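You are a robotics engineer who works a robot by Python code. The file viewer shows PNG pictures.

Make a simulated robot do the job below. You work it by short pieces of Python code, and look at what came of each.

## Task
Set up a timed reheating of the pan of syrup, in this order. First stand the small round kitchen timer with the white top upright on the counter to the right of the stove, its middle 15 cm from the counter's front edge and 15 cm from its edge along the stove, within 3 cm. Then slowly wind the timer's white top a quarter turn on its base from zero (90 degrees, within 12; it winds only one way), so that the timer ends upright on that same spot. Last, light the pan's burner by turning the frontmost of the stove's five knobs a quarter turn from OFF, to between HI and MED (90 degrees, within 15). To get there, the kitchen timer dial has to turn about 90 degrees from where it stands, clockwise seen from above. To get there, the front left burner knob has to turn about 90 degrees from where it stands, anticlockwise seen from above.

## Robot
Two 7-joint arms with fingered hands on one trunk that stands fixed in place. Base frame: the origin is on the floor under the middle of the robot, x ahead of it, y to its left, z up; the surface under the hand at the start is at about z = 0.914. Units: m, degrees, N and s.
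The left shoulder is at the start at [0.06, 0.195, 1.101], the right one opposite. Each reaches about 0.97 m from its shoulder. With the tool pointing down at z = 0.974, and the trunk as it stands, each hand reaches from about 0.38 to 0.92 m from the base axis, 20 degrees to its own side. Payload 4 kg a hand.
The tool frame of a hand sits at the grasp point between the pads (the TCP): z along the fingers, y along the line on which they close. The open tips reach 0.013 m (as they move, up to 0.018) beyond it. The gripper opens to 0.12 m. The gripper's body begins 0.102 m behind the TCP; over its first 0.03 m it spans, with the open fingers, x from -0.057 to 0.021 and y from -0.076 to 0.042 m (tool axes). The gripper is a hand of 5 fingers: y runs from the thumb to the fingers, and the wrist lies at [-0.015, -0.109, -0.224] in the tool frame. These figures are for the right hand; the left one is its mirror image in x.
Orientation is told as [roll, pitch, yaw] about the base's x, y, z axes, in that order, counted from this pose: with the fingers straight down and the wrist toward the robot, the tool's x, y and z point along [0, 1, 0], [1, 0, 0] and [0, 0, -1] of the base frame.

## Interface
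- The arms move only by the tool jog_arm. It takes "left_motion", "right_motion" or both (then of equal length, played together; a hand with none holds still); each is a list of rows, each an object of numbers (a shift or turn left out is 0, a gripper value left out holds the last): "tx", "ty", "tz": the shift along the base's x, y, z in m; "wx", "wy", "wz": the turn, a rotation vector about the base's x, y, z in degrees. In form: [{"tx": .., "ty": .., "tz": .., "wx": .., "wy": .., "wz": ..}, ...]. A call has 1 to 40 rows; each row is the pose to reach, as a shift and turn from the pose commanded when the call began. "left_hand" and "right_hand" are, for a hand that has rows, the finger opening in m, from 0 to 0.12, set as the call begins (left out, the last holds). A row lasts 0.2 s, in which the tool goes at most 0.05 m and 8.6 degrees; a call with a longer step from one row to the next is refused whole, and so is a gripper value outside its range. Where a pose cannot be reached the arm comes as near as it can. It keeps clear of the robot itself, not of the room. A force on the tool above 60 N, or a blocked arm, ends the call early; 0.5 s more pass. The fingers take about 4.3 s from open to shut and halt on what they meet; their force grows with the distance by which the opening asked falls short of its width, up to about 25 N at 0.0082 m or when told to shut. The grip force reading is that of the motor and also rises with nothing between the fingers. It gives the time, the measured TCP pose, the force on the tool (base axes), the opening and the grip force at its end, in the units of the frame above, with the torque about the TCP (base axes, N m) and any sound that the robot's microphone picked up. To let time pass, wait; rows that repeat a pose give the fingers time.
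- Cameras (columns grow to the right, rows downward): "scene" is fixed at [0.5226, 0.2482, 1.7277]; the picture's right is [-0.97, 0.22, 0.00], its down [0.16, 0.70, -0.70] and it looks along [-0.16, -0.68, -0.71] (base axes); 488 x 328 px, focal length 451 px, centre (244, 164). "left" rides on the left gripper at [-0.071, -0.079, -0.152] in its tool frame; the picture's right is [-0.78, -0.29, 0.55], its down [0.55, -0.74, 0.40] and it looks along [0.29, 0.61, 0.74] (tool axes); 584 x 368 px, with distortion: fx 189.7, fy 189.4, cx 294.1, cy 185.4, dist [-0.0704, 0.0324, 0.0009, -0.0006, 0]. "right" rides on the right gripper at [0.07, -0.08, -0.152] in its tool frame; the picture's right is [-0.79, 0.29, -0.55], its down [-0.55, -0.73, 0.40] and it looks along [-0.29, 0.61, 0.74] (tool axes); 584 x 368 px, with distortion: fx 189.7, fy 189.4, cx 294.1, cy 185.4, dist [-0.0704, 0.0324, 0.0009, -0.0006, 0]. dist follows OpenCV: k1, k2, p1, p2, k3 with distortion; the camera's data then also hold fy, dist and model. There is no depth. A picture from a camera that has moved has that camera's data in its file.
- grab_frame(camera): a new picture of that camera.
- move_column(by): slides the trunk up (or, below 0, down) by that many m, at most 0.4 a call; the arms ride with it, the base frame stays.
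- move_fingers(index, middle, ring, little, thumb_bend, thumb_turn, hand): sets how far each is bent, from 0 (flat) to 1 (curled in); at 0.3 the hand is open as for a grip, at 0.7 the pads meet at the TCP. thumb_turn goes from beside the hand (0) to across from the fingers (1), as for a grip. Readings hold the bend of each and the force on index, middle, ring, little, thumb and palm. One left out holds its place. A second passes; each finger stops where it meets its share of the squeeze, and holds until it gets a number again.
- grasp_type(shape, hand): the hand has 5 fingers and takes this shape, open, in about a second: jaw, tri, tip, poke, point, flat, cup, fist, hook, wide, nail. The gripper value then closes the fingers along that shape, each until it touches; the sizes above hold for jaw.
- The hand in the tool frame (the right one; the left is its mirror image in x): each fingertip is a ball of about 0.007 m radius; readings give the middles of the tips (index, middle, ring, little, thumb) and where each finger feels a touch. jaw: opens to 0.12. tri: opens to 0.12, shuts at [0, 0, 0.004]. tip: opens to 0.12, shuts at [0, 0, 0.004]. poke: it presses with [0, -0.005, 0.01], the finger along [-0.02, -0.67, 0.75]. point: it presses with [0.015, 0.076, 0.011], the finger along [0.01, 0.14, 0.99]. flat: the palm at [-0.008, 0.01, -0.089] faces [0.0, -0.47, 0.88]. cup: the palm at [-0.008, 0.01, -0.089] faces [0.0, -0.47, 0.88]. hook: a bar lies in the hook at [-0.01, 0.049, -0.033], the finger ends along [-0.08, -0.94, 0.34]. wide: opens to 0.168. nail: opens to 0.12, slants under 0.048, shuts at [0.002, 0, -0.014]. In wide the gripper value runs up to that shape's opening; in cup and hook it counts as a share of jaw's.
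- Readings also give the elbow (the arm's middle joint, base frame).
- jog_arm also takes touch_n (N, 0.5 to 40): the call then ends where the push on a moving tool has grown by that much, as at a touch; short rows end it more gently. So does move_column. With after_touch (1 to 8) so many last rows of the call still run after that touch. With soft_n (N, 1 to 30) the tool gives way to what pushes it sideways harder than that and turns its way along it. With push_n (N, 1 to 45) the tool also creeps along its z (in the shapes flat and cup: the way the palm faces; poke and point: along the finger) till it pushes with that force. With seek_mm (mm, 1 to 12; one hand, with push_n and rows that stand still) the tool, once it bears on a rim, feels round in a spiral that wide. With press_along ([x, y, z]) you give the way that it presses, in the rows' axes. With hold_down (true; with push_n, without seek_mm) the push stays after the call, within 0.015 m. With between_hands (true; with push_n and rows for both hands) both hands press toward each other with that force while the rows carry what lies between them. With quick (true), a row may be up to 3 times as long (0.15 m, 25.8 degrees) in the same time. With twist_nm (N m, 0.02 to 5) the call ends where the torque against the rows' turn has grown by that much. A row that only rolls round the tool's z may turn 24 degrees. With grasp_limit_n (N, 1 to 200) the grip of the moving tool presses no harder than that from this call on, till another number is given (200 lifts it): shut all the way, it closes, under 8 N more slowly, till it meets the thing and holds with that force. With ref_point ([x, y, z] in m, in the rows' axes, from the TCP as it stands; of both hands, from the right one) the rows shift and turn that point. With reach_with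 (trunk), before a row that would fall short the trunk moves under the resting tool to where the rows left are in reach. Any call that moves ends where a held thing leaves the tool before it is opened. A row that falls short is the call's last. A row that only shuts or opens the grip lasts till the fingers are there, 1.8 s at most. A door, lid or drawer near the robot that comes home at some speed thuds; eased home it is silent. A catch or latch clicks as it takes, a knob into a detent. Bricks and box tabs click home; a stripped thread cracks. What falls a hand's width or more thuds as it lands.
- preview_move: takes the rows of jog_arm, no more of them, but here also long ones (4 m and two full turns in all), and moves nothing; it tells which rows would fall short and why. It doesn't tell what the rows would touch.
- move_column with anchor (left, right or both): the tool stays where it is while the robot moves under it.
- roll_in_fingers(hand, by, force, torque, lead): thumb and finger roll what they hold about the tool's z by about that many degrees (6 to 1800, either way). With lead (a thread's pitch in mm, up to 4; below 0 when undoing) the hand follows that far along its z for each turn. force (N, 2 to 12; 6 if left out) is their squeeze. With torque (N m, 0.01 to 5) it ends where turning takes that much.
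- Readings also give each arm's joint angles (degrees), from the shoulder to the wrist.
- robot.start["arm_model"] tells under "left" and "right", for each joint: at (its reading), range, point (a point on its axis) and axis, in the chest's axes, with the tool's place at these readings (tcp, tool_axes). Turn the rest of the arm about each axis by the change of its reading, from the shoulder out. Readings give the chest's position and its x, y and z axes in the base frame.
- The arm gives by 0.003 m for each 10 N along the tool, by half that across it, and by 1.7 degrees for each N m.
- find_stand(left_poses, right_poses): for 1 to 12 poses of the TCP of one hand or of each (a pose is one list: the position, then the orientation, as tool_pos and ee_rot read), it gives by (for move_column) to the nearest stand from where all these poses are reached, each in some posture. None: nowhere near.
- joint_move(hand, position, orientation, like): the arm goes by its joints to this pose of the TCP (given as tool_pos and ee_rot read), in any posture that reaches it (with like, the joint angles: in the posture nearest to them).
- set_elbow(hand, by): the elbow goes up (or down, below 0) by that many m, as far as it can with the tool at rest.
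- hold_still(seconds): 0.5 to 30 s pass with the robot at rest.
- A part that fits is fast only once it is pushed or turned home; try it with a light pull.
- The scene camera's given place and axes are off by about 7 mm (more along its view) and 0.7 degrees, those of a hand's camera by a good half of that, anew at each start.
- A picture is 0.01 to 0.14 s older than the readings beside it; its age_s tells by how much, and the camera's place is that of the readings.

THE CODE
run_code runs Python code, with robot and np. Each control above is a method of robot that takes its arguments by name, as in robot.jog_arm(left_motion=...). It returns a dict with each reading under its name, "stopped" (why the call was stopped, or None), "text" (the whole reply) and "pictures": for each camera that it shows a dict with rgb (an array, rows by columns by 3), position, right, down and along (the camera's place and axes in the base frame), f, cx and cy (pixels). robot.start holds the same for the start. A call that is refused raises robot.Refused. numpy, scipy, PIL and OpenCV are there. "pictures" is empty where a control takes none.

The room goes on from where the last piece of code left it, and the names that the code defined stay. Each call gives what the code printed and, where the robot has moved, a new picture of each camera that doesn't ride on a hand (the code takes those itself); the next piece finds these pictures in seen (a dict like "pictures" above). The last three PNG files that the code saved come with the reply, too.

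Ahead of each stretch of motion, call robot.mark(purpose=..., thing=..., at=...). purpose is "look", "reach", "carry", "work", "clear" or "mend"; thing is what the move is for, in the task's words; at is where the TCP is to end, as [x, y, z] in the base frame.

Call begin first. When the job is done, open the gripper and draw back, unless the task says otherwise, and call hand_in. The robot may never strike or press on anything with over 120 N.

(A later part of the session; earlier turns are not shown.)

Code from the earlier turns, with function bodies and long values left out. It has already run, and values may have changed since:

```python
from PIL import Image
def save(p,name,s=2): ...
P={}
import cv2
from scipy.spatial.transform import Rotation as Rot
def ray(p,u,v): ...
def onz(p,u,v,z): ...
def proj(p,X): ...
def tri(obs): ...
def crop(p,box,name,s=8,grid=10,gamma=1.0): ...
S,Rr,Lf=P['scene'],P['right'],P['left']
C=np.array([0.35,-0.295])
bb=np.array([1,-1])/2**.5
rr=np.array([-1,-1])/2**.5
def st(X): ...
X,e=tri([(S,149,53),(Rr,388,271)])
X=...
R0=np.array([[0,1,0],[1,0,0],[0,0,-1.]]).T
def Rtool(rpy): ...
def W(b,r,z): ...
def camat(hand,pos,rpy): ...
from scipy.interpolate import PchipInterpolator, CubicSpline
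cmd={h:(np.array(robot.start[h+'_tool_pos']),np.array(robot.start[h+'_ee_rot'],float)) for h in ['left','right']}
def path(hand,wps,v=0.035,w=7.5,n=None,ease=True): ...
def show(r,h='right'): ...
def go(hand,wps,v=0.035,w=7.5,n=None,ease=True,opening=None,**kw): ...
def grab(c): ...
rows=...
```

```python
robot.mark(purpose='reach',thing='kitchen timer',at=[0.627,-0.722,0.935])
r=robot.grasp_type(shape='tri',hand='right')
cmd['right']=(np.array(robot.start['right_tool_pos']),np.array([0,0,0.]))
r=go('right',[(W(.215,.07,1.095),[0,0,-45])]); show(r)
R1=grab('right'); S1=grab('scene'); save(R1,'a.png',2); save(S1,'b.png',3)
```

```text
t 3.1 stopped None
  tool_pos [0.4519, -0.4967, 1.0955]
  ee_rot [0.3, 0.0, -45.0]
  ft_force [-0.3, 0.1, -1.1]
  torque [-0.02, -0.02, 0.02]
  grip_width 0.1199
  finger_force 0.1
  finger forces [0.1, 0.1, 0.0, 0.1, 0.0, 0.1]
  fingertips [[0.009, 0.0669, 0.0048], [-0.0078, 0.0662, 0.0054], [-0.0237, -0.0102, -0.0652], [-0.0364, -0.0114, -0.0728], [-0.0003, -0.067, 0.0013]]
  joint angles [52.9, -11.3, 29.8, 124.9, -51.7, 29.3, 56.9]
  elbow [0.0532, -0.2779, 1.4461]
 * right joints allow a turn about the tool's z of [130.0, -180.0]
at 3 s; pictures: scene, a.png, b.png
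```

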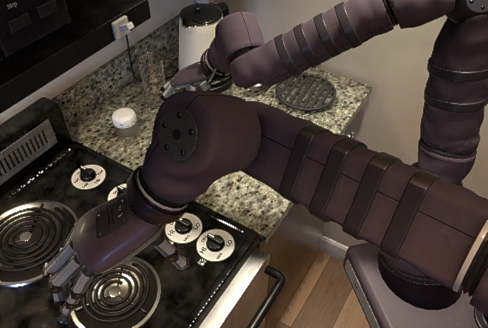

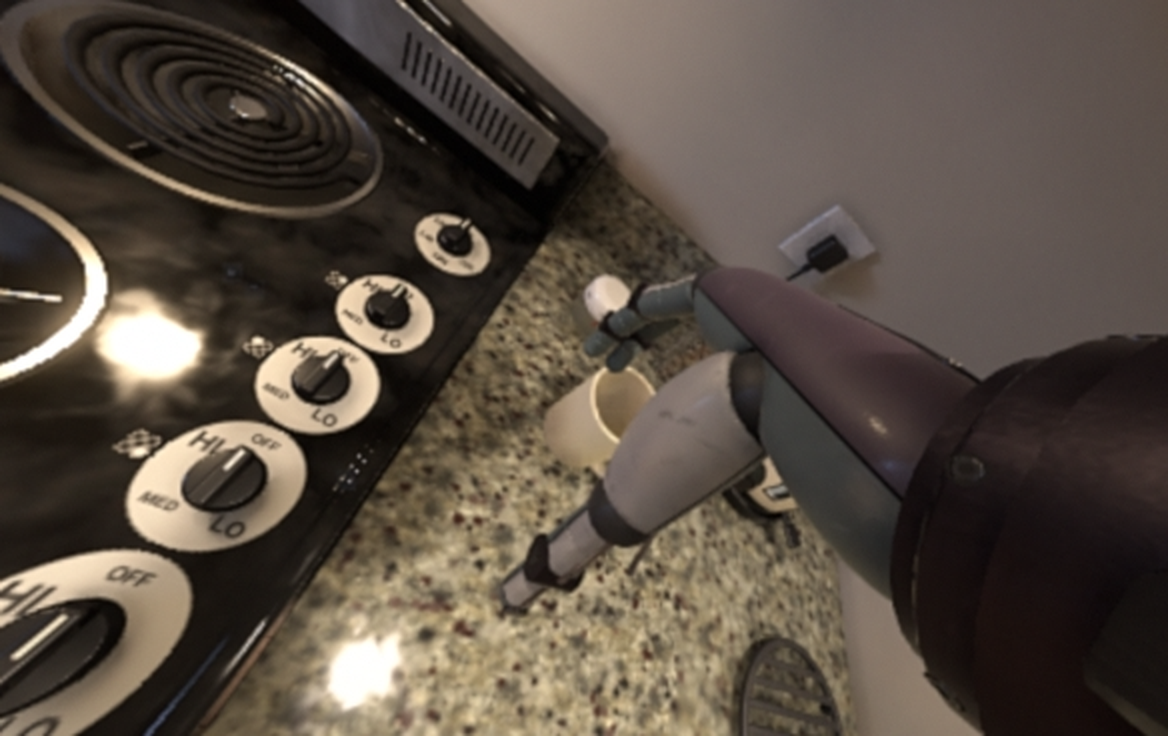

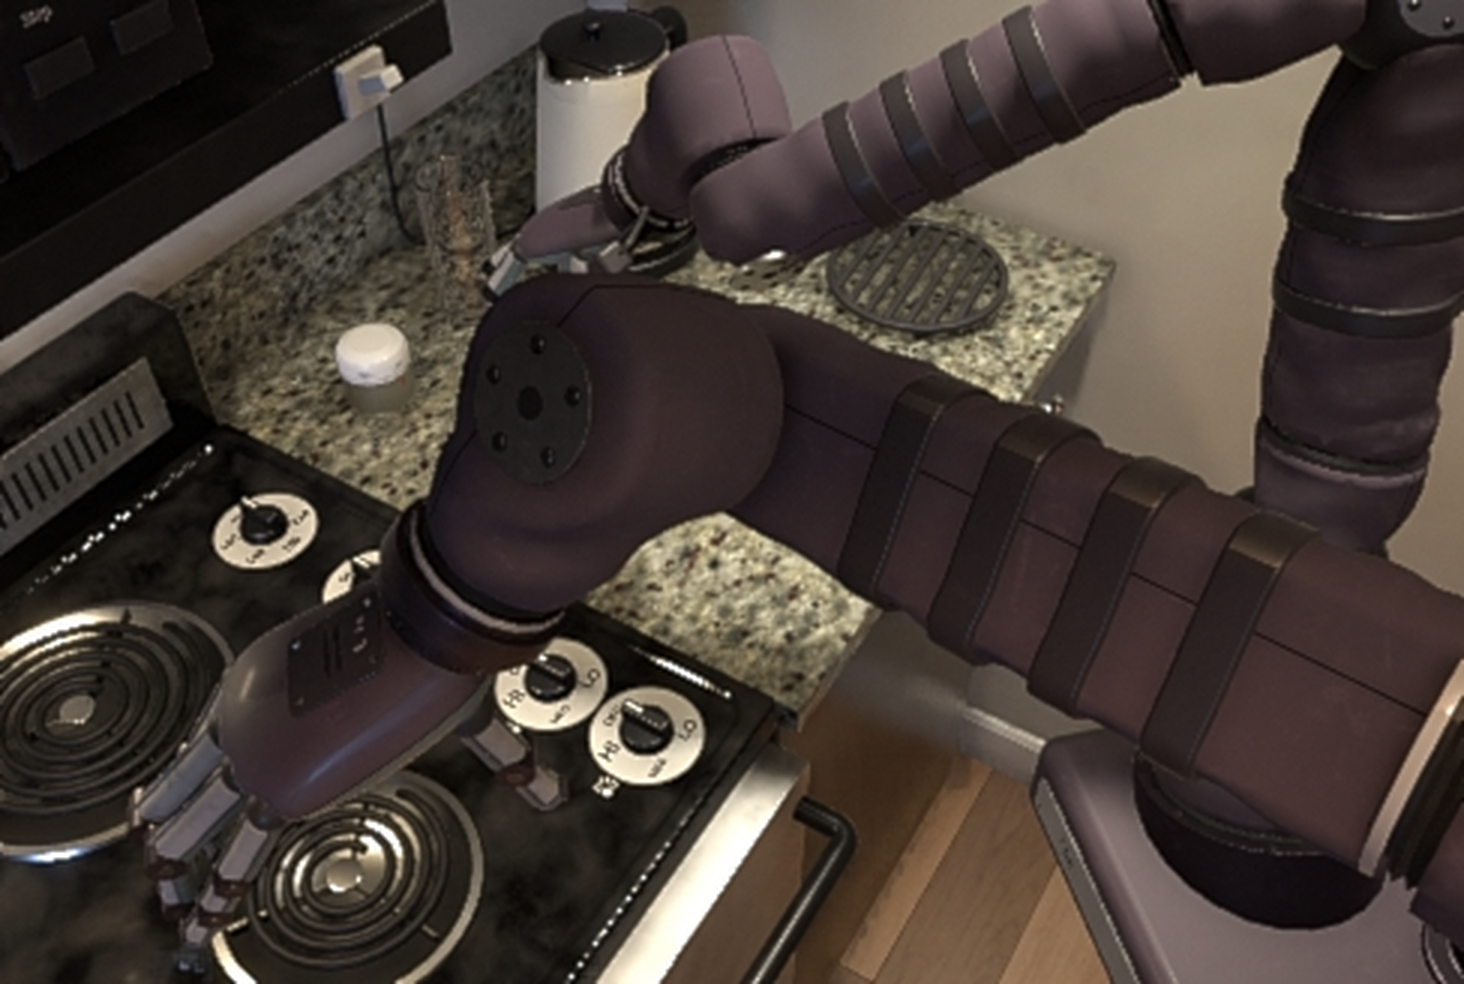

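```python
from scipy.ndimage import map_coordinates, gaussian_filter
from scipy.optimize import least_squares
def gray(p): return p['rgb'].astype(float).mean(2)
def dial_edge(p,u,v,rmax,thr=None):
    g=gray(p); pts=[]
    x0,x1,y0,y1=max(0,int(u-rmax)),int(u+rmax),max(0,int(v-rmax)),int(v+rmax)
    return g
def edge_pts(p,c,rad,w=0.012,n=72):
    g=gray(p);out=[]
    for a in np.linspace(0,2*np.pi,n,endpoint=False):
        rs=np.linspace(rad-w,rad+w,61)
        X=np.c_[c[0]+rs*np.cos(a),c[1]+rs*np.sin(a),np.full(61,c[2])]
        uv=proj(p,X)
        if uv.min()<1 or uv[:,0].max()>g.shape[1]-2 or uv[:,1].max()>g.shape[0]-2: continue
        I=map_coordinates(g,[uv[:,1],uv[:,0]],order=1)
        hi=np.percentile(I[:30],80); lo=np.percentile(I[35:],30)
        if hi-lo<80 or lo>60: continue
        th=(hi+lo)/2
        k=np.where((I[:-1]>=th)&(I[1:]<th))[0]
        if len(k)==0: continue
        k=k[np.argmin(abs(k-30))]; f=(I[k]-th)/(I[k]-I[k+1])
        out.append(uv[k]*(1-f)+uv[k+1]*f)
    return np.array(out)
def backz(p,uv,z):
    uv=np.array(uv,float).reshape(-1,2)
    if 'dist' in p:
        K=np.array([[p['f'],0,p['cx']],[0,p['fy'],p['cy']],[0,0,1]])
        xy=cv2.undistortPointsIter(uv[:,None],K,np.array(p['dist']),None,None,(3,100,1e-10))[:,0]
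    else: xy=(uv-[p['cx'],p['cy']])/p['f']
    d=xy[:,:1]*p['right']+xy[:,1:]*p['down']+p['along']
    return p['position']+d*((z-p['position'][2])/d[:,2:])
def fitc(X):
    f=lambda q: np.hypot(X[:,0]-q[0],X[:,1]-q[1])-q[2]
    s=least_squares(f,[*X[:,:2].mean(0),0.04],loss='cauchy',f_scale=0.0007); return s.x,f(s.x)
obs=[]
for nm,p,lst in [('scene',S,{0:(215,244.5),1:(183,227.5),4:(88.5,177)}),('right',Rr,{0:(170,207),1:(209.5,200),2:(241,194.5),3:(267.5,190),4:(297,185)}),('right',R1,{0:(15,335),1:(110,242),2:(159,192),3:(192,157),4:(226,122)})]:
    for i,(u,v) in lst.items():
        c=onz(p,u,v,0.925); rad=0.041
        for it in range(3):
            uv=edge_pts(p,c,rad,w=[0.012,0.007,0.005][it]); q,res=fitc(backz(p,uv,0.925)); c=np.r_[q[:2],0.925]; rad=q[2]
        ok=abs(res)<0.0012
        print(nm,i,q,ok.sum(),res[ok].std()); obs.append((nm,p,i,uv[ok]))
crop(R1,(260,120,350,250),'a.png',9,gamma=0.8)
```

```text
scene 0 [ 0.4603 -0.2997  0.0408] 65 0.0002157193389346869
scene 1 [ 0.5204 -0.3593  0.0408] 52 0.0002953345646357532
scene 4 [ 0.7261 -0.5629  0.041 ] 70 0.0002775718727186675
right 0 [ 0.4549 -0.2882  0.0401] 66 0.0003190354309509753
right 1 [ 0.5138 -0.3471  0.0404] 59 0.00032536061075681276
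right 2 [ 0.5727 -0.4058  0.0405] 57 0.00026455981230969877
right 3 [ 0.6318 -0.4646  0.0406] 59 0.000246643669236824
right 4 [ 0.7144 -0.5475  0.0404] 47 0.0002033213896918197
right 0 [ 0.4571 -0.2951  0.0394] 35 9.079620786751032e-05
right 1 [ 0.5157 -0.3535  0.0394] 70 0.00016062515173313058
right 2 [ 0.5743 -0.4119  0.0396] 66 0.000194194044858778
right 3 [ 0.6332 -0.4703  0.0397] 67 0.00032224404336236016
right 4 [ 0.716  -0.5528  0.0401] 68 0.0002818595889953679
at 3 s; pictures: a.png
```

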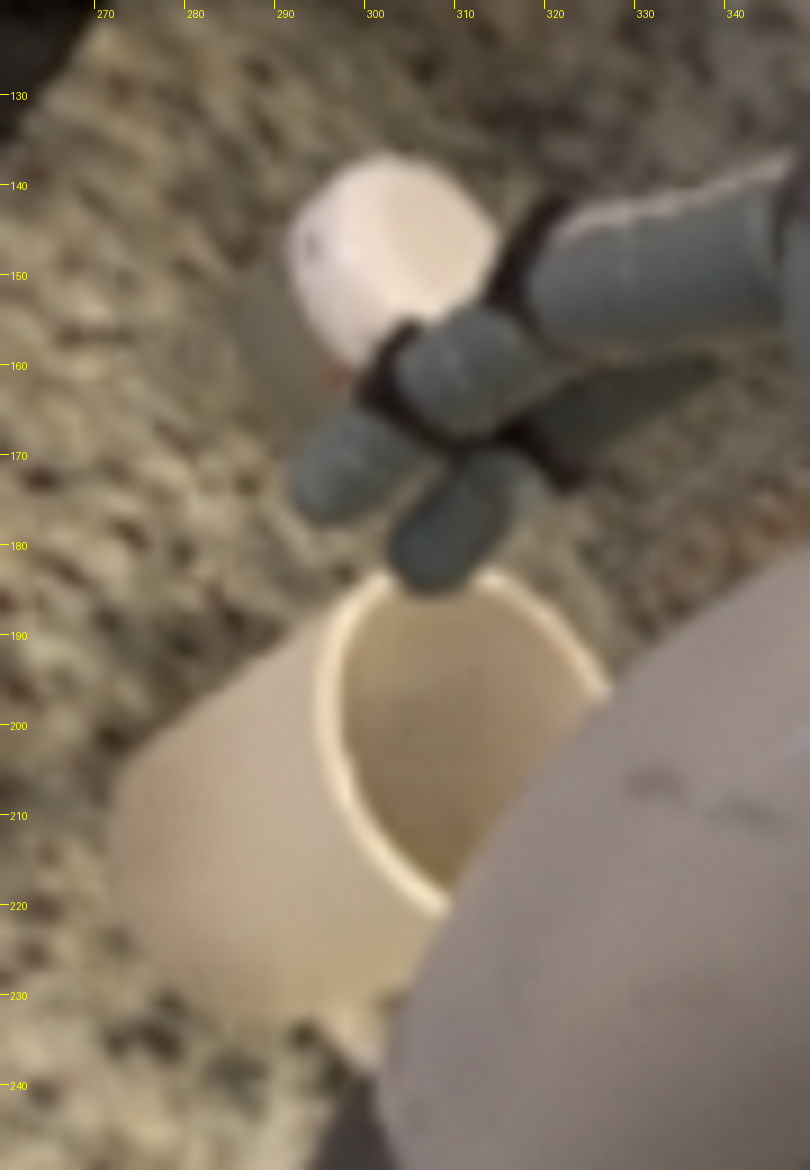

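```python
for i,c0 in {0:(0.456,-0.293),1:(0.515,-0.352),2:(0.574,-0.41),3:(0.633,-0.469),4:(0.716,-0.552)}.items():
    c=np.r_[c0,0.925]; rad=0.04
    try:
        for it in range(3):
            uv=edge_pts(Lf,c,rad,w=[0.012,0.007,0.005][it]); q,res=fitc(backz(Lf,uv,0.925)); c=np.r_[q[:2],0.925]; rad=q[2]
        ok=abs(res)<0.0012
        print('left',i,q,ok.sum(),res[ok].std())
        if abs(rad-.04)<.003: obs.append(('left',Lf,i,uv[ok]))
    except Exception as e: print(i,e)
def corr(p,x):
    M=np.array([p['right'],p['down'],p['along']]).T
    U,_,Vt=np.linalg.svd(M); M=U@Vt
    q=dict(p); q['position']=p['position']+M@x[:3]
    M2=M@Rot.from_rotvec(x[3:]).as_matrix()
    q['right'],q['down'],q['along']=M2.T
    return q
idx={'scene':0,'right':1,'left':2}
pts=[[('scene',S,133.8,126),('right',R1,296.7,161.3)],
     [('scene',S,120.5,124.5),('right',R1,294,147)],
     [('scene',S,197,9.5),('right',Rr,440,354.5)],
     [('scene',S,24,237),('right',Rr,273,132),('left',Lf,437.5,101),('right',R1,123,53)],
     [('scene',S,115,291),('right',Rr,198,129.5),('left',Lf,423,194)]]
def resid(x):
    cams=x[:18].reshape(3,6); z,rad=x[18:20]; cs=x[20:30].reshape(5,2); out=[]
    for nm,p,i,uv in obs:
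        q=corr(p,cams[idx[nm]]); X=backz(q,uv,z)
        dist=np.linalg.norm(X.mean(0)-q['position']); px=dist/p['f']
        out+=list((np.hypot(*(X[:,:2]-cs[i]).T)-rad-x[30]*px)/(0.0015+px*1.0))
    for j,t in enumerate(pts):
        X=x[31+3*j:34+3*j]
        for nm,p,u,v in t: out+=list((proj(corr(p,cams[idx[nm]]),X)[0]-[u,v])/0.7)
    out+=list(cams[0]/np.r_[.004,.004,.007,[np.radians(.45)]*3])
    for k in (1,2): out+=list(cams[k]/np.r_[.0025,.0025,.004,[np.radians(.28)]*3])
    out.append(x[30]/0.3)
    return np.array(out)
x0=np.r_[np.zeros(18),.925,.04,[0.456,-0.293,0.515,-0.352,0.574,-0.41,0.633,-0.469,0.716,-0.552],0,np.concatenate([tri([o[1:] for o in t])[0] for t in pts])]
s=least_squares(resid,x0,x_scale=0.001); x=s.x
sd=np.sqrt(np.diag(np.linalg.inv(s.jac.T@s.jac)))
CAM=x[:18].reshape(3,6)
print(CAM[:,:3],np.degrees(CAM[:,3:]));print(x[18:31],sd[18:31]);print(x[31:].reshape(-1,3),s.cost)
def fix(nm,p): return corr(p,CAM[idx[nm]])
cs=x[20:30].reshape(5,2); print('dir',np.degrees(np.arctan2(*(cs[4]-cs[0])[::-1])))
q=fix('right',R1)
for z in [.99,1.0,1.01,1.02]:
    print(z,fitc(backz(q,[(302,183.5),(298,188),(296,195),(296,202),(298,209),(302,215.5),(308,220),(314,183.7),(320,188),(326,195.5)],z))[0])
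print('mug base',fitc(backz(q,[(273,205),(271.5,211),(272,218),(275,225),(281,231),(288,233.5)],.914))[0])
```

```text
0 OpenCV(4.12.0) /io/opencv/modules/calib3d/src/undistort.dispatch.cpp:347: error: (-215:Assertion failed) CV_IS_MAT(_src) && CV_IS_MAT(_dst) && (_src->rows == 1 || _src->cols == 1) && (_dst->rows == 1 || _dst->cols == 1) && _src->cols + _src->rows - 1 == _dst->rows + _dst->cols - 1 && (CV_MAT_TYPE(_src->type) == CV_32FC2 || CV_MAT_TYPE(_src->type) == CV_64FC2) && (CV_MAT_TYPE(_dst->type) == CV_32FC2 || CV_MAT_TYPE(_dst->type) == CV_64FC2) in function 'cvUndistortPointsInternal'

left 1 [ 0.5091 -0.3575  0.041 ] 28 0.00021679807789687152
left 2 [ 0.5695 -0.4178  0.0411] 29 0.00030154165945102927
left 3 [ 0.6304 -0.4787  0.0413] 26 0.00021731620429398177
left 4 [ 0.7156 -0.5656  0.0424] 24 0.00026154055459826737
[[ 0.0029  0.0019 -0.0002]
 [ 0.0026  0.0022 -0.0054]
 [-0.0004  0.0013  0.0046]] [[-0.2619  0.461   0.1675]
 [-0.2836  0.1903 -0.1423]
 [-0.1281 -0.1992  0.2481]]
[ 0.9223  0.0399  0.4515 -0.2918  0.5111 -0.3517  0.5708 -0.4114  0.6307
 -0.4712  0.7146 -0.5553  0.3011] [0.0037 0.0006 0.0012 0.0011 0.0013 0.001  0.0015 0.0011 0.0018 0.0013
 0.0022 0.0017 0.2208]
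[[ 0.5922 -0.6846  0.9482]
 [ 0.6239 -0.6821  0.9609]
 [ 0.3763 -0.9025  1.1399]
 [ 0.8425 -0.3946  0.9325]
 [ 0.6587 -0.2204  0.9386]] 11.129651671871173
dir -45.03070466031268
0.99 [ 0.4815 -0.6442  0.0416]
1.0 [ 0.4799 -0.6343  0.04  ]
1.01 [ 0.4783 -0.6245  0.0384]
1.02 [ 0.4768 -0.6147  0.0368]
mug base [ 0.4802 -0.6312  0.04  ]
at 3 s; pictures: none, as the robot has not moved
```

```python
from PIL import ImageDraw
def circ(c,R,z,n=60):
    a=np.linspace(0,2*np.pi,n); return np.c_[c[0]+R*np.cos(a),c[1]+R*np.sin(a),np.full(n,z)]
def overlay(p,box,curves,s=10,gamma=0.8):
    im=crop(p,box,'/tmp/_t.png',s,gamma=gamma); d=ImageDraw.Draw(im)
    for X in curves:
        uv=(proj(p,X)-box[:2]+.5)*s
        for u,v in uv: d.ellipse([u-1,v-1,u+1,v+1],fill=(0,255,255))
    return im
def side(ims,name):
    Wd=sum(i.width for i in ims);H=max(i.height for i in ims);o=Image.new('RGB',(Wd,H));x=0
    for i in ims:o.paste(i,(x,0));x+=i.width
    o.save(name)
Sf=fix('scene',S);R1f=fix('right',R1);R0f=fix('right',Rr)
print('top centre',tri([(Sf,123.3,113),(R1f,308,145.5)]))
print('base',fitc(backz(Sf,[(115.5,131),(118,134.5),(122,136.7),(126,137),(131,136),(135,133.5),(137.5,129)],.914))[0])
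for z in (.97,.975,.98): print(z,onz(Sf,123.3,113,z),onz(R1f,308,145.5,z))
c=(0.617,-0.708);Rt=0.032
cv=[circ(c,Rt,.914),circ(c,Rt,.948),circ(c,Rt,.968),circ(c,.024,.977)]
side([overlay(Sf,(100,95,150,150),cv,14),overlay(R1f,(275,125,325,180),cv,14)],'a.png')
for n,p,l in [('front S',Sf,[(265.5,237),(277,219.5),(289,202),(343,132),(371,87)]),('front R',R0f,[(131,255),(135,280),(141,330),(146,366)]),('side S',Sf,[(265.5,237),(258,233.5)])]:
    print(n,[st(X)[:2].round(4).tolist() for X in backz(p,l,.914)])
print('stove edge',[st(X)[:2].round(4).tolist() for X in backz(Sf,[(257,232.5),(230,218.5),(195,201),(120,163),(75,141)],.921)],[st(X)[:2].round(4).tolist() for X in backz(R0f,[(142,250),(200,235),(260,217.5),(310,203.5)],.921)],[st(X)[:2].round(4).tolist() for X in backz(R1f,[(104,366),(167,275),(225,185),(275,117)],.914)])
```

```text
top centre (array([ 0.6122, -0.7007,  0.9841]), [np.float64(0.0007293176154919465), np.float64(0.0007293176154916299)])
base [ 0.6145 -0.7138  0.0281]
0.97 [ 0.6138 -0.7176  0.97  ] [ 0.6217 -0.7184  0.97  ]
0.975 [ 0.6132 -0.7112  0.975 ] [ 0.6185 -0.7126  0.975 ]
0.98 [ 0.6125 -0.7048  0.98  ] [ 0.6153 -0.7067  0.98  ]
front S [[-0.0091, 0.0038], [-0.0076, 0.0586], [-0.0069, 0.1178], [-0.0172, 0.4113], [-0.0087, 0.6457]]
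front R [[-0.0102, 0.0045], [-0.01, 0.051], [-0.0114, 0.1346], [-0.0102, 0.1887]]
side S [[-0.0091, 0.0038], [0.0094, 0.0032]]
stove edge [[0.0102, -0.0001], [0.0806, 0.0008], [0.1766, 0.0005], [0.4075, 0.0011], [0.5626, -0.0008]] [[0.0071, 0.0019], [0.1129, 0.0037], [0.2703, 0.0012], [0.4661, 0.0005]] [[0.0503, 0.0064], [0.1424, 0.0053], [0.3116, 0.0013], [0.572, 0.006]]
at 3 s; pictures: _t.png, a.png
```

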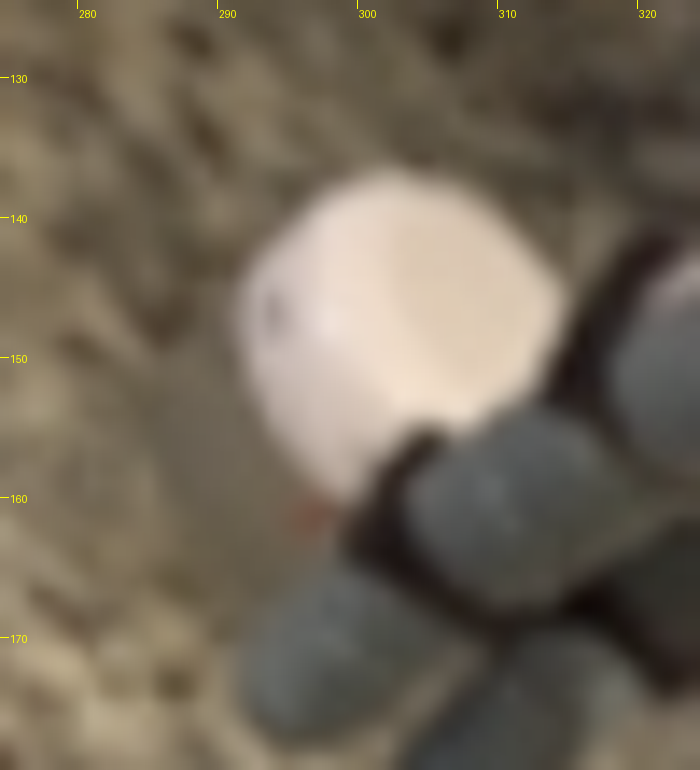

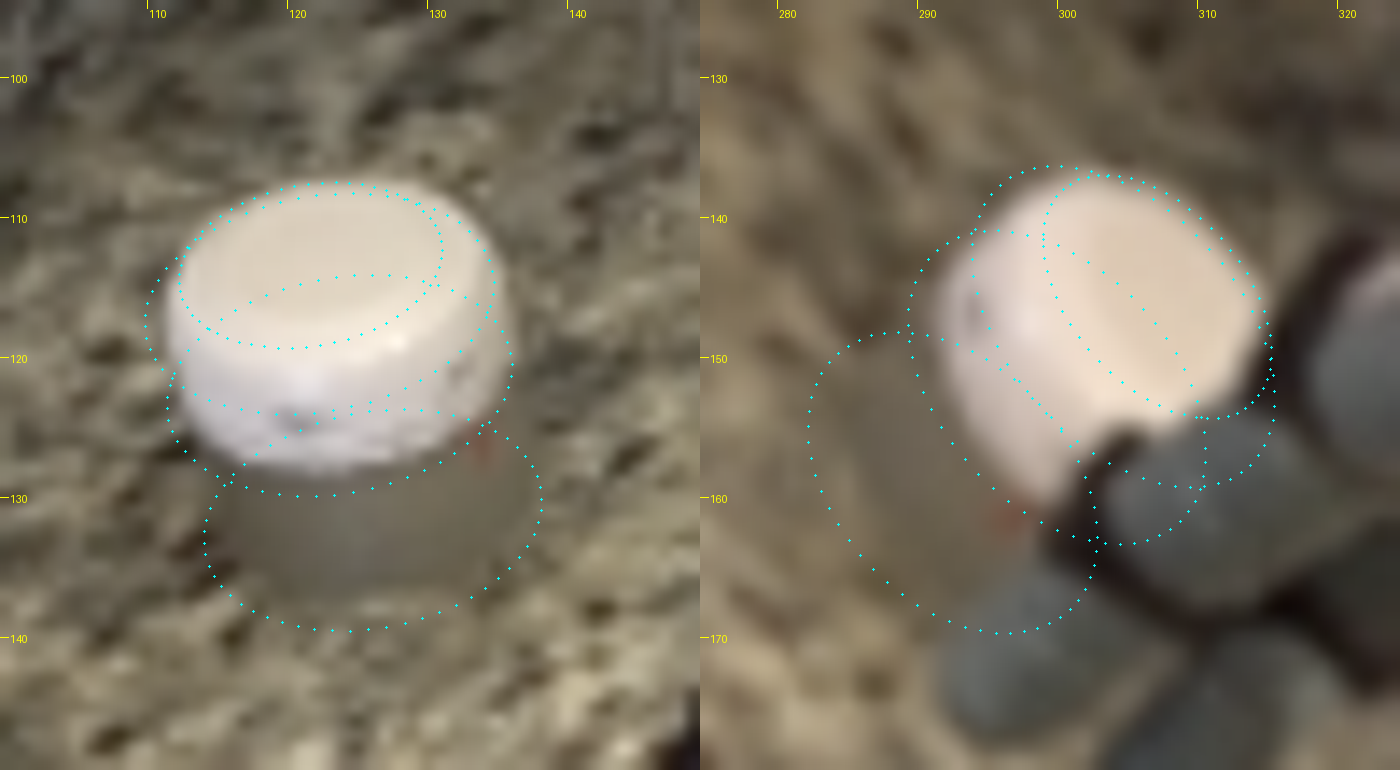

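```python
for n,a,b in [('mw bottom corner',(150,17),(421,96)),('outlet br',(129,31),(394,46)),('outlet bl',(115,39),(378,24)),('outlet tr',(126,14),(423,16))]:
    X,e=tri([(Sf,*a),(R0f,*b)]);print(n,st(X),np.round(e,4))
def onb(p,u,v,b):
    o,d=ray(p,u,v); t=(b-(o[:2]-C)@bb)/(d[:2]@bb); return st(o+t*d)
def onr(p,u,v,r_):
    o,d=ray(p,u,v); t=(r_-(o[:2]-C)@rr)/(d[:2]@rr); return st(o+t*d)
for u,v in [(421,96),(450,112),(478,128),(496,118),(472,72),(465,65),(517,178)]:
    print(u,v,ray(R0f,u,v)[1],onb(R0f,u,v,.32),onb(R0f,u,v,.64),onr(R0f,u,v,.646))
S1f=fix('scene',S1)
wr=np.array(r['right_tool_pos'])+Rtool(r['right_ee_rot'])@[-0.015,-0.109,-0.224]
print('wrist',st(wr),proj(S1f,wr),[onr(S1f,u,v,st(wr)[1]) for u,v in [(245,12),(225,17),(215,32),(262,35)]])
def fk(hand,rd):
    m=robot.start['arm_model'][hand]; q=np.radians(np.array(rd[hand+'_joint angles'])-m['at'])
    Rm=np.eye(3);t=np.zeros(3);out=[]
    for i in range(7):
        p=np.array(m['point'][i]);a=np.array(m['axis'][i]);out.append(Rm@p+t)
        Ri=Rot.from_rotvec(a*q[i]).as_matrix(); t=t+Rm@(p-Ri@p); Rm=Rm@Ri
    out.append(Rm@m['tcp']+t)
    return np.array(out)@np.array(rd['chest axes'])+rd['chest position']
print(np.array([st(X) for X in fk('right',r)]))
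```

```text
mw bottom corner [ 0.2254 -0.0014  1.3648] [0.0005 0.0005]
outlet br [ 0.2207 -0.0567  1.3681] [0.0011 0.0011]
outlet bl [ 0.221  -0.0875  1.368 ] [0.0001 0.0001]
outlet tr [ 0.2203 -0.0565  1.395 ] [0.0001 0.0001]
421 96 [ 0.8931 -0.4322 -0.125 ] [ 0.32   -0.0341  1.3526] [ 0.64   -0.1453  1.3099] [-1.6358  0.646   1.6136]
450 112 [ 0.8391 -0.5382 -0.0792] [0.32   0.0045 1.3682] [ 0.64   -0.0654  1.3421] [-2.6157  0.646   1.607 ]
478 128 [ 0.7797 -0.6249 -0.0399] [0.32   0.0369 1.3805] [0.64   0.0016 1.3676] [-5.2049  0.646   1.6022]
496 118 [ 0.7831 -0.6218  0.0106] [0.32   0.0355 1.3957] [ 0.64   -0.0012  1.3991] [-4.9964  0.646   1.3391]
472 72 [ 0.8838 -0.467   0.0283] [ 0.32   -0.0224  1.4013] [ 0.64   -0.1211  1.4108] [-1.8459  0.646   1.3371]
465 65 [ 0.8997 -0.4358  0.0247] [ 0.32   -0.034   1.4003] [ 0.64   -0.1451  1.4086] [-1.6375  0.646   1.3491]
517 178 [ 0.6298 -0.7761 -0.0327] [0.32   0.1009 1.3826] [0.64   0.1342 1.3721] [5.5583 0.646  1.2102]
wrist [0.1057 0.0867 1.3194] [[240.5573  37.9912]] [array([0.097 , 0.0867, 1.3697]), array([0.1369, 0.0867, 1.3497]), array([0.1593, 0.0867, 1.3147]), array([0.0635, 0.0867, 1.338 ])]
[[-0.3159  0.0927  0.9444]
 [-0.2756  0.1329  1.1005]
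 [-0.2702  0.1559  1.2035]
 [-0.2226  0.1963  1.445 ]
 [-0.1172  0.1489  1.4154]
 [ 0.1039  0.0853  1.3198]
 [ 0.1461  0.0852  1.2639]
 [ 0.2129  0.0698  1.0962]]
at 3 s; pictures: none, as the robot has not moved
```

```python
r=go('right',[(W(.36,.09,1.058),[0,0,-45]),(W(.455,.104,1.038),[0,0,-45]),(W(.479,.106,1.005),[0,0,-45])],opening=0.10); show(r)
R2=grab('right'); S2=grab('scene'); save(R2,'a.png',2)
def overlay(p,box,curves,s=10,gamma=0.8):
    import io
    b=io.BytesIO(); b.name='x.png'
    im=crop(p,box,b,s,gamma=gamma); d=ImageDraw.Draw(im)
    for X in curves:
        uv=(proj(p,X)-box[:2]+.5)*s
        for u,v in uv: d.ellipse([u-1,v-1,u+1,v+1],fill=(0,255,255))
    return im
c=(0.614,-0.709);Rt=0.031
cv=[circ(c,Rt-.002,.914),circ(c,Rt,.95),circ(c,.022,.977)]
side([overlay(fix('scene',S2),(90,80,160,150),cv,10),overlay(fix('right',R2),(215,185,315,285),cv,8)],'b.png')
```

```text
t 6.8 stopped None
  tool_pos [0.6125, -0.7069, 1.0076]
  ee_rot [-0.2, 0.2, -45.0]
  ft_force [-0.4, 0.5, 0.4]
  torque [0.04, 0.02, 0.0]
  grip_width 0.1007
  finger_force 0.0
  finger forces [0.0, 0.0, 0.1, 0.0, 0.1, 0.0]
  fingertips [[0.0096, 0.0573, 0.005], [-0.0082, 0.057, 0.0047], [-0.0242, -0.0107, -0.0655], [-0.0364, -0.0114, -0.0728], [0.0002, -0.0578, 0.0042]]
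  joint angles [52.7, 35.4, 30.1, 70.5, -61.4, 39.7, 40.9]
  elbow [0.2115, -0.4464, 1.2946]
 * right joints allow a turn about the tool's z of [60.0, -50.0]
at 7 s; pictures: scene, a.png, b.png
```

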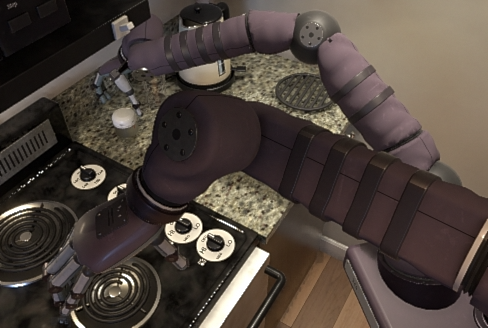

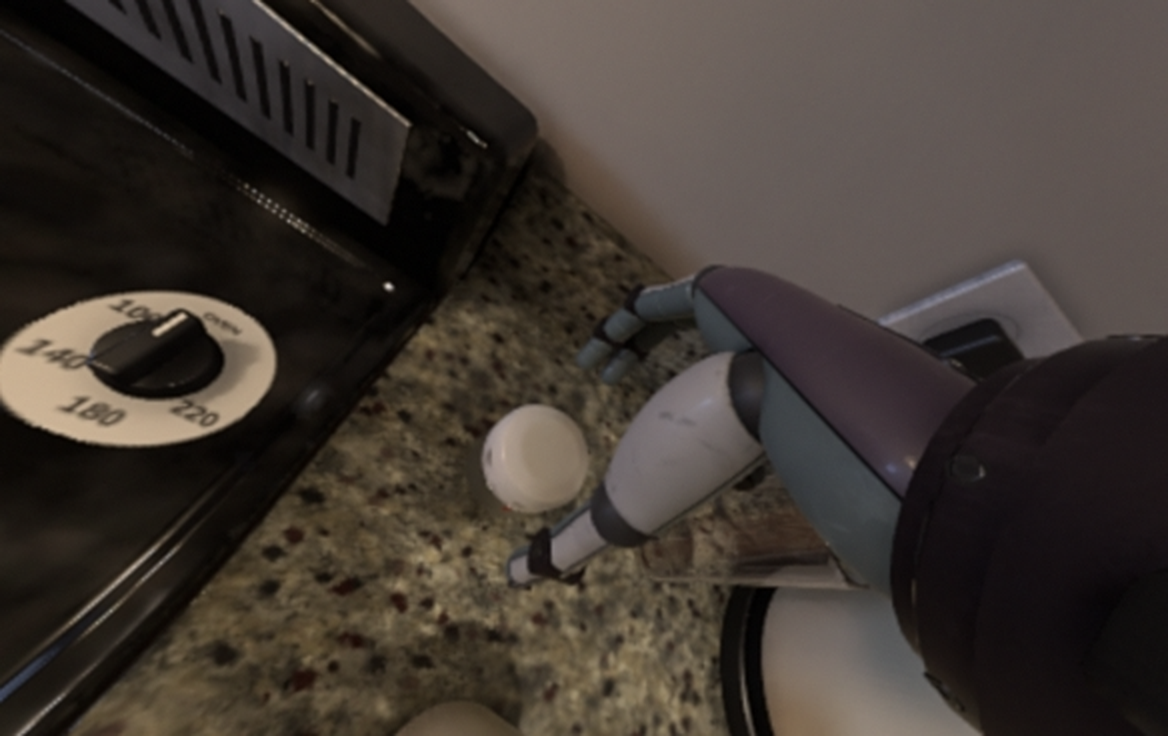

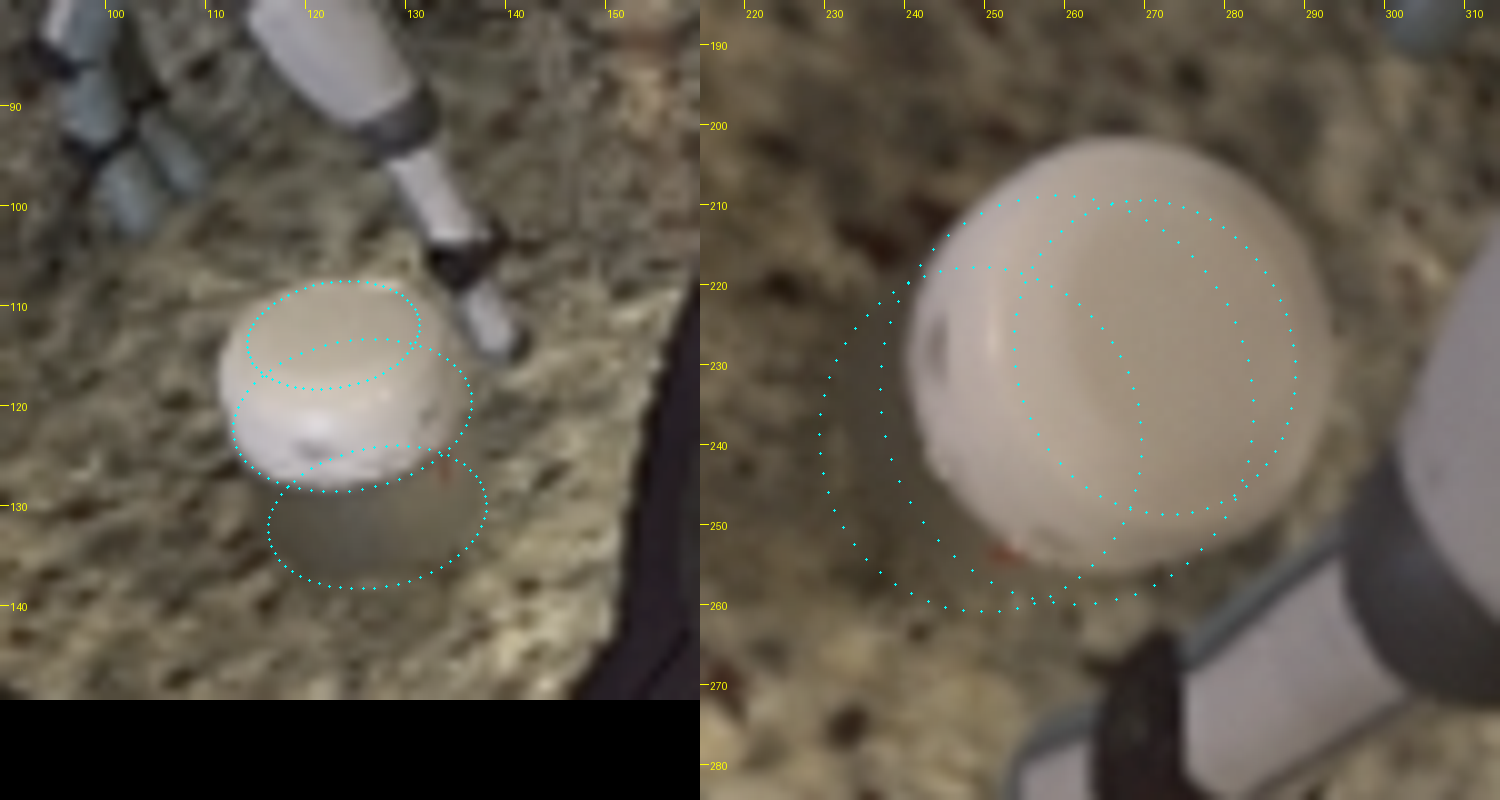

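```python
rd2=r
def tips(rd,h='right'): return np.array(rd[h+'_tool_pos'])+np.array(rd[h+'_fingertips'])@Rtool(rd[h+'_ee_rot']).T
g=robot.grab_frame(camera='right'); R2=g['pictures']['right']; print([k for k in g]); 
if 'right_tool_pos' in g: rd2=g
print(rd2['right_tool_pos'],rd2['right_ee_rot'],R2['position'])
c=np.r_[cs[4],0.922]; rad=0.04
for it in range(3):
    uv=edge_pts(R2,c,rad,w=[0.012,0.007,0.005][it]); q,res=fitc(backz(R2,uv,0.922)); c=np.r_[q[:2],0.922]; rad=q[2]
ok=abs(res)<0.001; print(q,ok.sum()); obs.append(('right',R2,4,uv[ok]))
T=tips(rd2)
print(proj(fix('scene',S2),T[[0,1,4]]),proj(S2,T[[0,1,4]]),proj(fix('right',R2),T[[0,1,4]]),proj(R2,T[[0,1,4]]))
def ball(p,X,R=0.007):
    d=X-p['position'];d/=np.linalg.norm(d);e1=np.cross(d,[0,0,1]);e1/=np.linalg.norm(e1);e2=np.cross(d,e1)
    a=np.linspace(0,2*np.pi,24)[:,None];return X+R*(np.cos(a)*e1+np.sin(a)*e2)
q=fix('right',R2)
side([overlay(q,(240,160,330,305),[ball(q,T[i]) for i in (0,1,4)],7,.6),overlay(R2,(240,160,330,305),[ball(R2,T[i]) for i in (0,1,4)],7,.6)],'a.png')
```

```text
['stopped', 'text', 'taken', 'pictures']
[0.6125, -0.7069, 1.0076] [-0.2, 0.2, -45.0] [ 0.6065 -0.6007  1.1596]
[ 0.7205 -0.5602  0.0396] 59
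[[102.4688 100.3233]
 [107.3686  96.6754]
 [138.8144 112.9897]] [[107.8117 102.8914]
 [112.6912  99.2592]
 [143.9704 115.6109]] [[292.2358 178.8558]
 [303.9621 187.2392]
 [260.6858 284.2657]] [[295.0996 181.5596]
 [307.0854 190.0805]
 [263.622  291.6724]]
at 7 s; pictures: a.png
```

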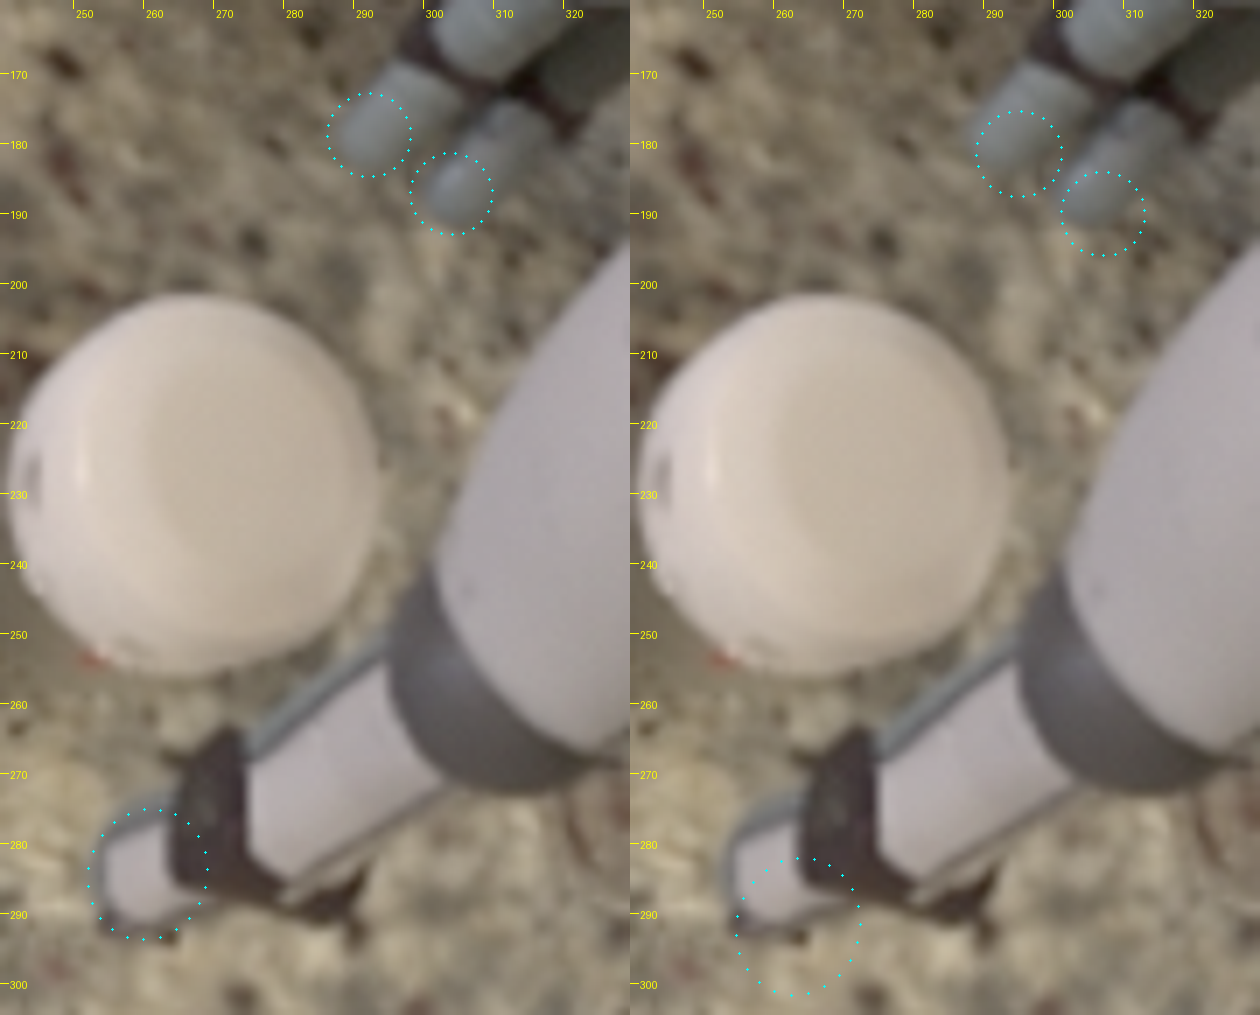

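```python
known=[('scene',S2,T[0],102.5,100.5),('scene',S2,T[1],107.5,96.6),('scene',S2,T[4],139.1,112.9),('right',R2,T[0],292.8,178.6),('right',R2,T[1],304.3,186.5),('right',R2,T[4],260.3,284)]
pts=[[('scene',S,133.8,126),('right',R1,296.7,161.3),('right',R2,252.5,253.7)],
     [('scene',S,120.5,124.5),('right',R1,294,147),('right',R2,244,228)],
     [('scene',S,150,17),('right',Rr,421,96)],
     [('scene',S,24,237),('right',Rr,273,132),('left',Lf,437.5,101),('right',R1,123,53)],
     [('scene',S,115,291),('right',Rr,198,129.5),('left',Lf,423,194)]]
def resid2(x):
    cams=x[:18].reshape(3,6)
    return np.r_[resid(x),np.concatenate([(proj(corr(p,cams[idx[nm]]),X)[0]-[u,v])/0.6 for nm,p,X,u,v in known])]
x0=np.r_[x[:31],np.concatenate([tri([(fix(o[0],o[1]),*o[2:]) for o in t])[0] for t in pts])]
s=least_squares(resid2,x0,x_scale=0.001); x=s.x
sd=np.sqrt(np.diag(np.linalg.inv(s.jac.T@s.jac)))
CAM=x[:18].reshape(3,6); cs=x[20:30].reshape(5,2)
print(CAM[:,:3],np.degrees(CAM[:,3:]));print(x[18:31],sd[18:31]);print(x[31:].reshape(-1,3),s.cost)
def outline(p,u,v,r0,r1,angs):
    g=gray(p);out=[]
    for a in np.radians(angs):
        rs=np.linspace(r0,r1,80);I=map_coordinates(g,[v+rs*np.sin(a),u+rs*np.cos(a)],order=3)
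        k=np.argmin(np.gradient(I));out.append([u+rs[k]*np.cos(a),v+rs[k]*np.sin(a)])
    return np.array(out)
O=[(fix('scene',S),outline(S,123.5,117.5,7,15,np.r_[60:350:10])),(fix('right',R1),outline(R1,302,148,7,15,np.r_[110:350:10])),(fix('right',R2),outline(R2,267,229,23,30,np.r_[0:360:8]))]
def topmodel(q):
    cx,cy,R,z0,z1,fr,fz=q
    L=[circ((cx,cy),R,z0,120)]+[circ((cx,cy),R-fr+fr*np.cos(a),z1-fz+fz*np.sin(a),120) for a in np.linspace(0,np.pi/2,7)]
    return np.vstack(L)
from scipy.spatial import ConvexHull
def silres(p,uv,X):
    h=ConvexHull(proj(p,X)); return (uv@h.equations[:,:2].T+h.equations[:,2]).max(1)
f=lambda q: np.r_[np.concatenate([silres(p,uv,topmodel(q)) for p,uv in O]),(q[5]-.011)/.003,(q[6]-.01)/.004]
s2=least_squares(f,[.617,-.712,.031,.95,.977,.01,.01],x_scale=.001,diff_step=1e-5,loss='soft_l1',f_scale=.3); TM=s2.x
print(TM,np.abs(s2.fun).mean())
c=TM[:2];cv=[circ(c,TM[2]-.002,.914),circ(c,TM[2],TM[3]),circ(c,TM[2]-TM[5],TM[4])]
side([overlay(fix('scene',S),(100,95,150,150),cv,10),overlay(fix('right',R1),(275,125,325,180),cv,10),overlay(fix('right',R2),(220,190,305,275),cv,7,.6)],'b.png')
m=x[31:34];print('mark az',np.degrees(np.arctan2(m[1]-c[1],m[0]-c[0])),np.hypot(*(m[:2]-c)))
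m=x[34:37];print('num az',np.degrees(np.arctan2(m[1]-c[1],m[0]-c[0])),np.hypot(*(m[:2]-c)))
```

```text
[[ 0.0036  0.0026 -0.0069]
 [ 0.0025  0.0027 -0.0052]
 [-0.0015  0.0016  0.0053]] [[-0.3259  0.4502  0.3063]
 [-0.2783  0.196  -0.0559]
 [-0.0605 -0.2872  0.2741]]
[ 0.9184  0.0404  0.4521 -0.2911  0.5121 -0.3515  0.5723 -0.4118  0.6328
 -0.4722  0.7178 -0.5576  0.277 ] [0.0013 0.0005 0.0008 0.0007 0.0007 0.0007 0.0007 0.0007 0.0008 0.0008
 0.0007 0.0008 0.1993]
[[ 0.595  -0.6937  0.9397]
 [ 0.6254 -0.6858  0.9572]
 [ 0.5104 -0.4543  1.3647]
 [ 0.8464 -0.3951  0.9293]
 [ 0.6614 -0.2195  0.9349]] 16.978744326545844
[ 0.6169 -0.7162  0.0317  0.9464  0.9709  0.0111  0.0093] 0.21305998635762954
mark az 134.26904559253802 0.03144001603426131
num az 74.47461098304348 0.031554224753858016
at 7 s; pictures: b.png
```

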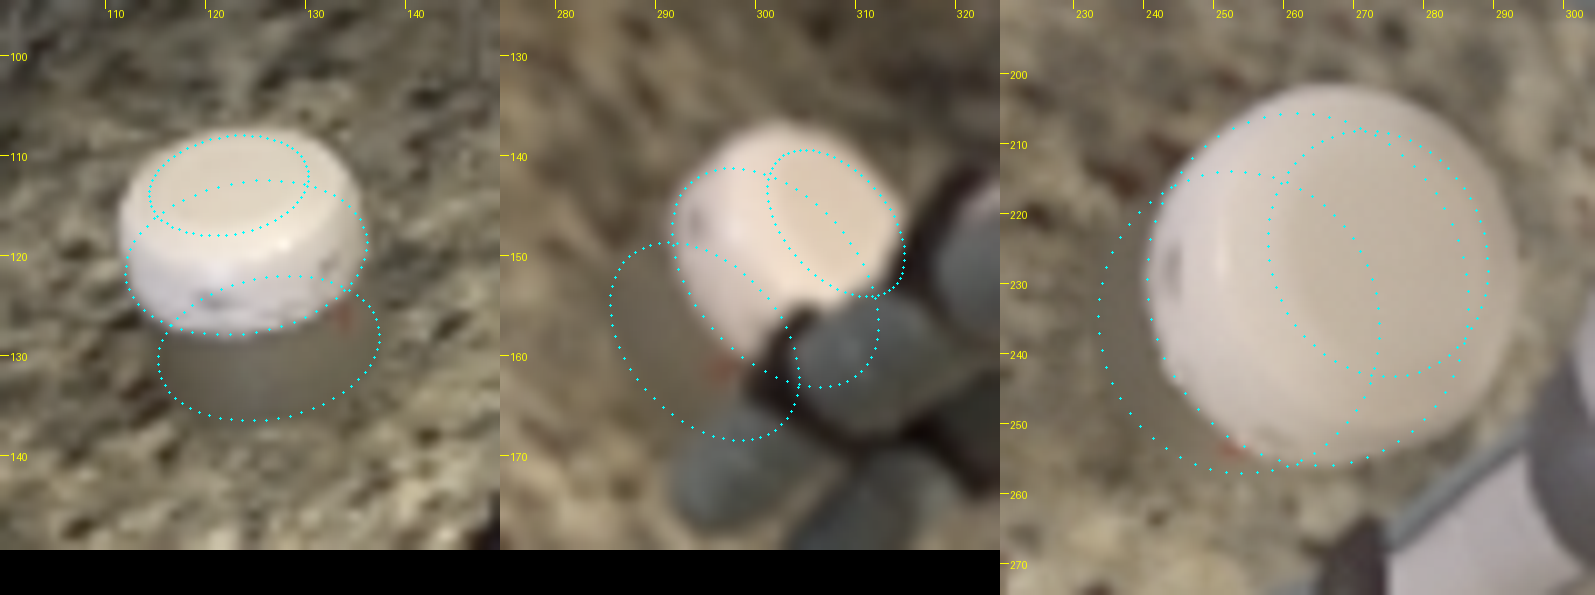

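```python
robot.mark(purpose='reach',thing='kitchen timer',at=[0.617,-0.716,0.937])
cmd['right']=(np.array(rd2['right_tool_pos']),np.array([0,0,-45.]))
r=go('right',[([0.6167,-0.716,0.98],[0,0,-45]),([0.6167,-0.7162,0.937],[0,0,-45])],v=0.02,opening=0.085); show(r)
r=robot.jog_arm(right_motion=[{'tz':0}],right_hand=0.0,grasp_limit_n=10); show(r); print(r['text'][:300])
R3=grab('right'); S3=grab('scene'); rd3=r
side([overlay(fix('scene',S3),(90,80,160,150),[],10),overlay(fix('right',R3),(240,165,350,285),[],7,.6)],'b.png')
```

```text
t 8.6 stopped None
  tool_pos [0.6167, -0.7178, 0.9368]
  ee_rot [-0.2, 0.2, -45.0]
  ft_force [0.1, -0.4, -0.4]
  torque [0.0, -0.01, 0.0]
  grip_width 0.0847
  finger_force 0.1
  finger forces [0.0, 0.1, 0.3, 0.0, 0.1, 0.0]
  fingertips [[0.0086, 0.0495, 0.0056], [-0.0082, 0.0495, 0.0043], [-0.0246, -0.0096, -0.0656], [-0.0364, -0.0114, -0.0728], [0.0001, -0.0495, 0.0044]]
  joint angles [52.8, 40.8, 26.3, 71.2, -66.6, 33.3, 45.9]
  elbow [0.2296, -0.4585, 1.2651]
 * right_touch [None, None, [-0.0251, 0.0058, -0.035], None, None]
 * right joints allow a turn about the tool's z of [70.0, -50.0]
t 11.3 stopped None
  tool_pos [0.6167, -0.7176, 0.9369]
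  ee_rot [-0.1, 0.3, -45.0]
  ft_force [-0.4, 0.8, 1.3]
  torque [0.02, 0.03, -0.01]
  grip_width 0.0516
  finger_force 10.3
  finger forces [4.7, 4.7, 0.0, 0.1, 10.2, 0.0]
  fingertips [[0.009, 0.0309, 0.0052], [-0.0096, 0.0309, 0.0041], [-0.0231, -0.007, -0.0785], [-0.0381, -0.0073, -0.0835], [-0.0003, -0.0402, 0.0035]]
  joint angles [52.8, 40.9, 26.4, 71.1, -66.4, 33.4, 45.7]
  elbow [0.2296, -0.4585, 1.2651]
 * left_mean force [-0.09, -0.13, 0.12]
 * right_mean force [-0.19, -0.02, 0.5]
 * right_touch [[0.0082, 0.0264, 0.0044], [-0.0082, 0.0255, 0.0038], None, None, [0.0008, -0.034, 0.0041]]
 * right joints allow a turn about the tool's z of [70.0, -50.0]
time_s: 11.3
left_tool_pos: [0.5909, -0.065, 1.2312]
left_ee_rot: [0.1, 0.1, -0.1]
left_ft_force: [-0.5, 0.1, 0.1]
left_mean force: [-0.09, -0.13, 0.12]
left_torque: [0.02, 0.01, -0.04]
left_grip_width: 0.1197
left_finger_force: 0.1
left_shape: jaw
left_bend: [0.3, 0.3, 0.3, 0.3, 0.3, 0.97]
left_fin
at 11 s; pictures: scene, b.png
```

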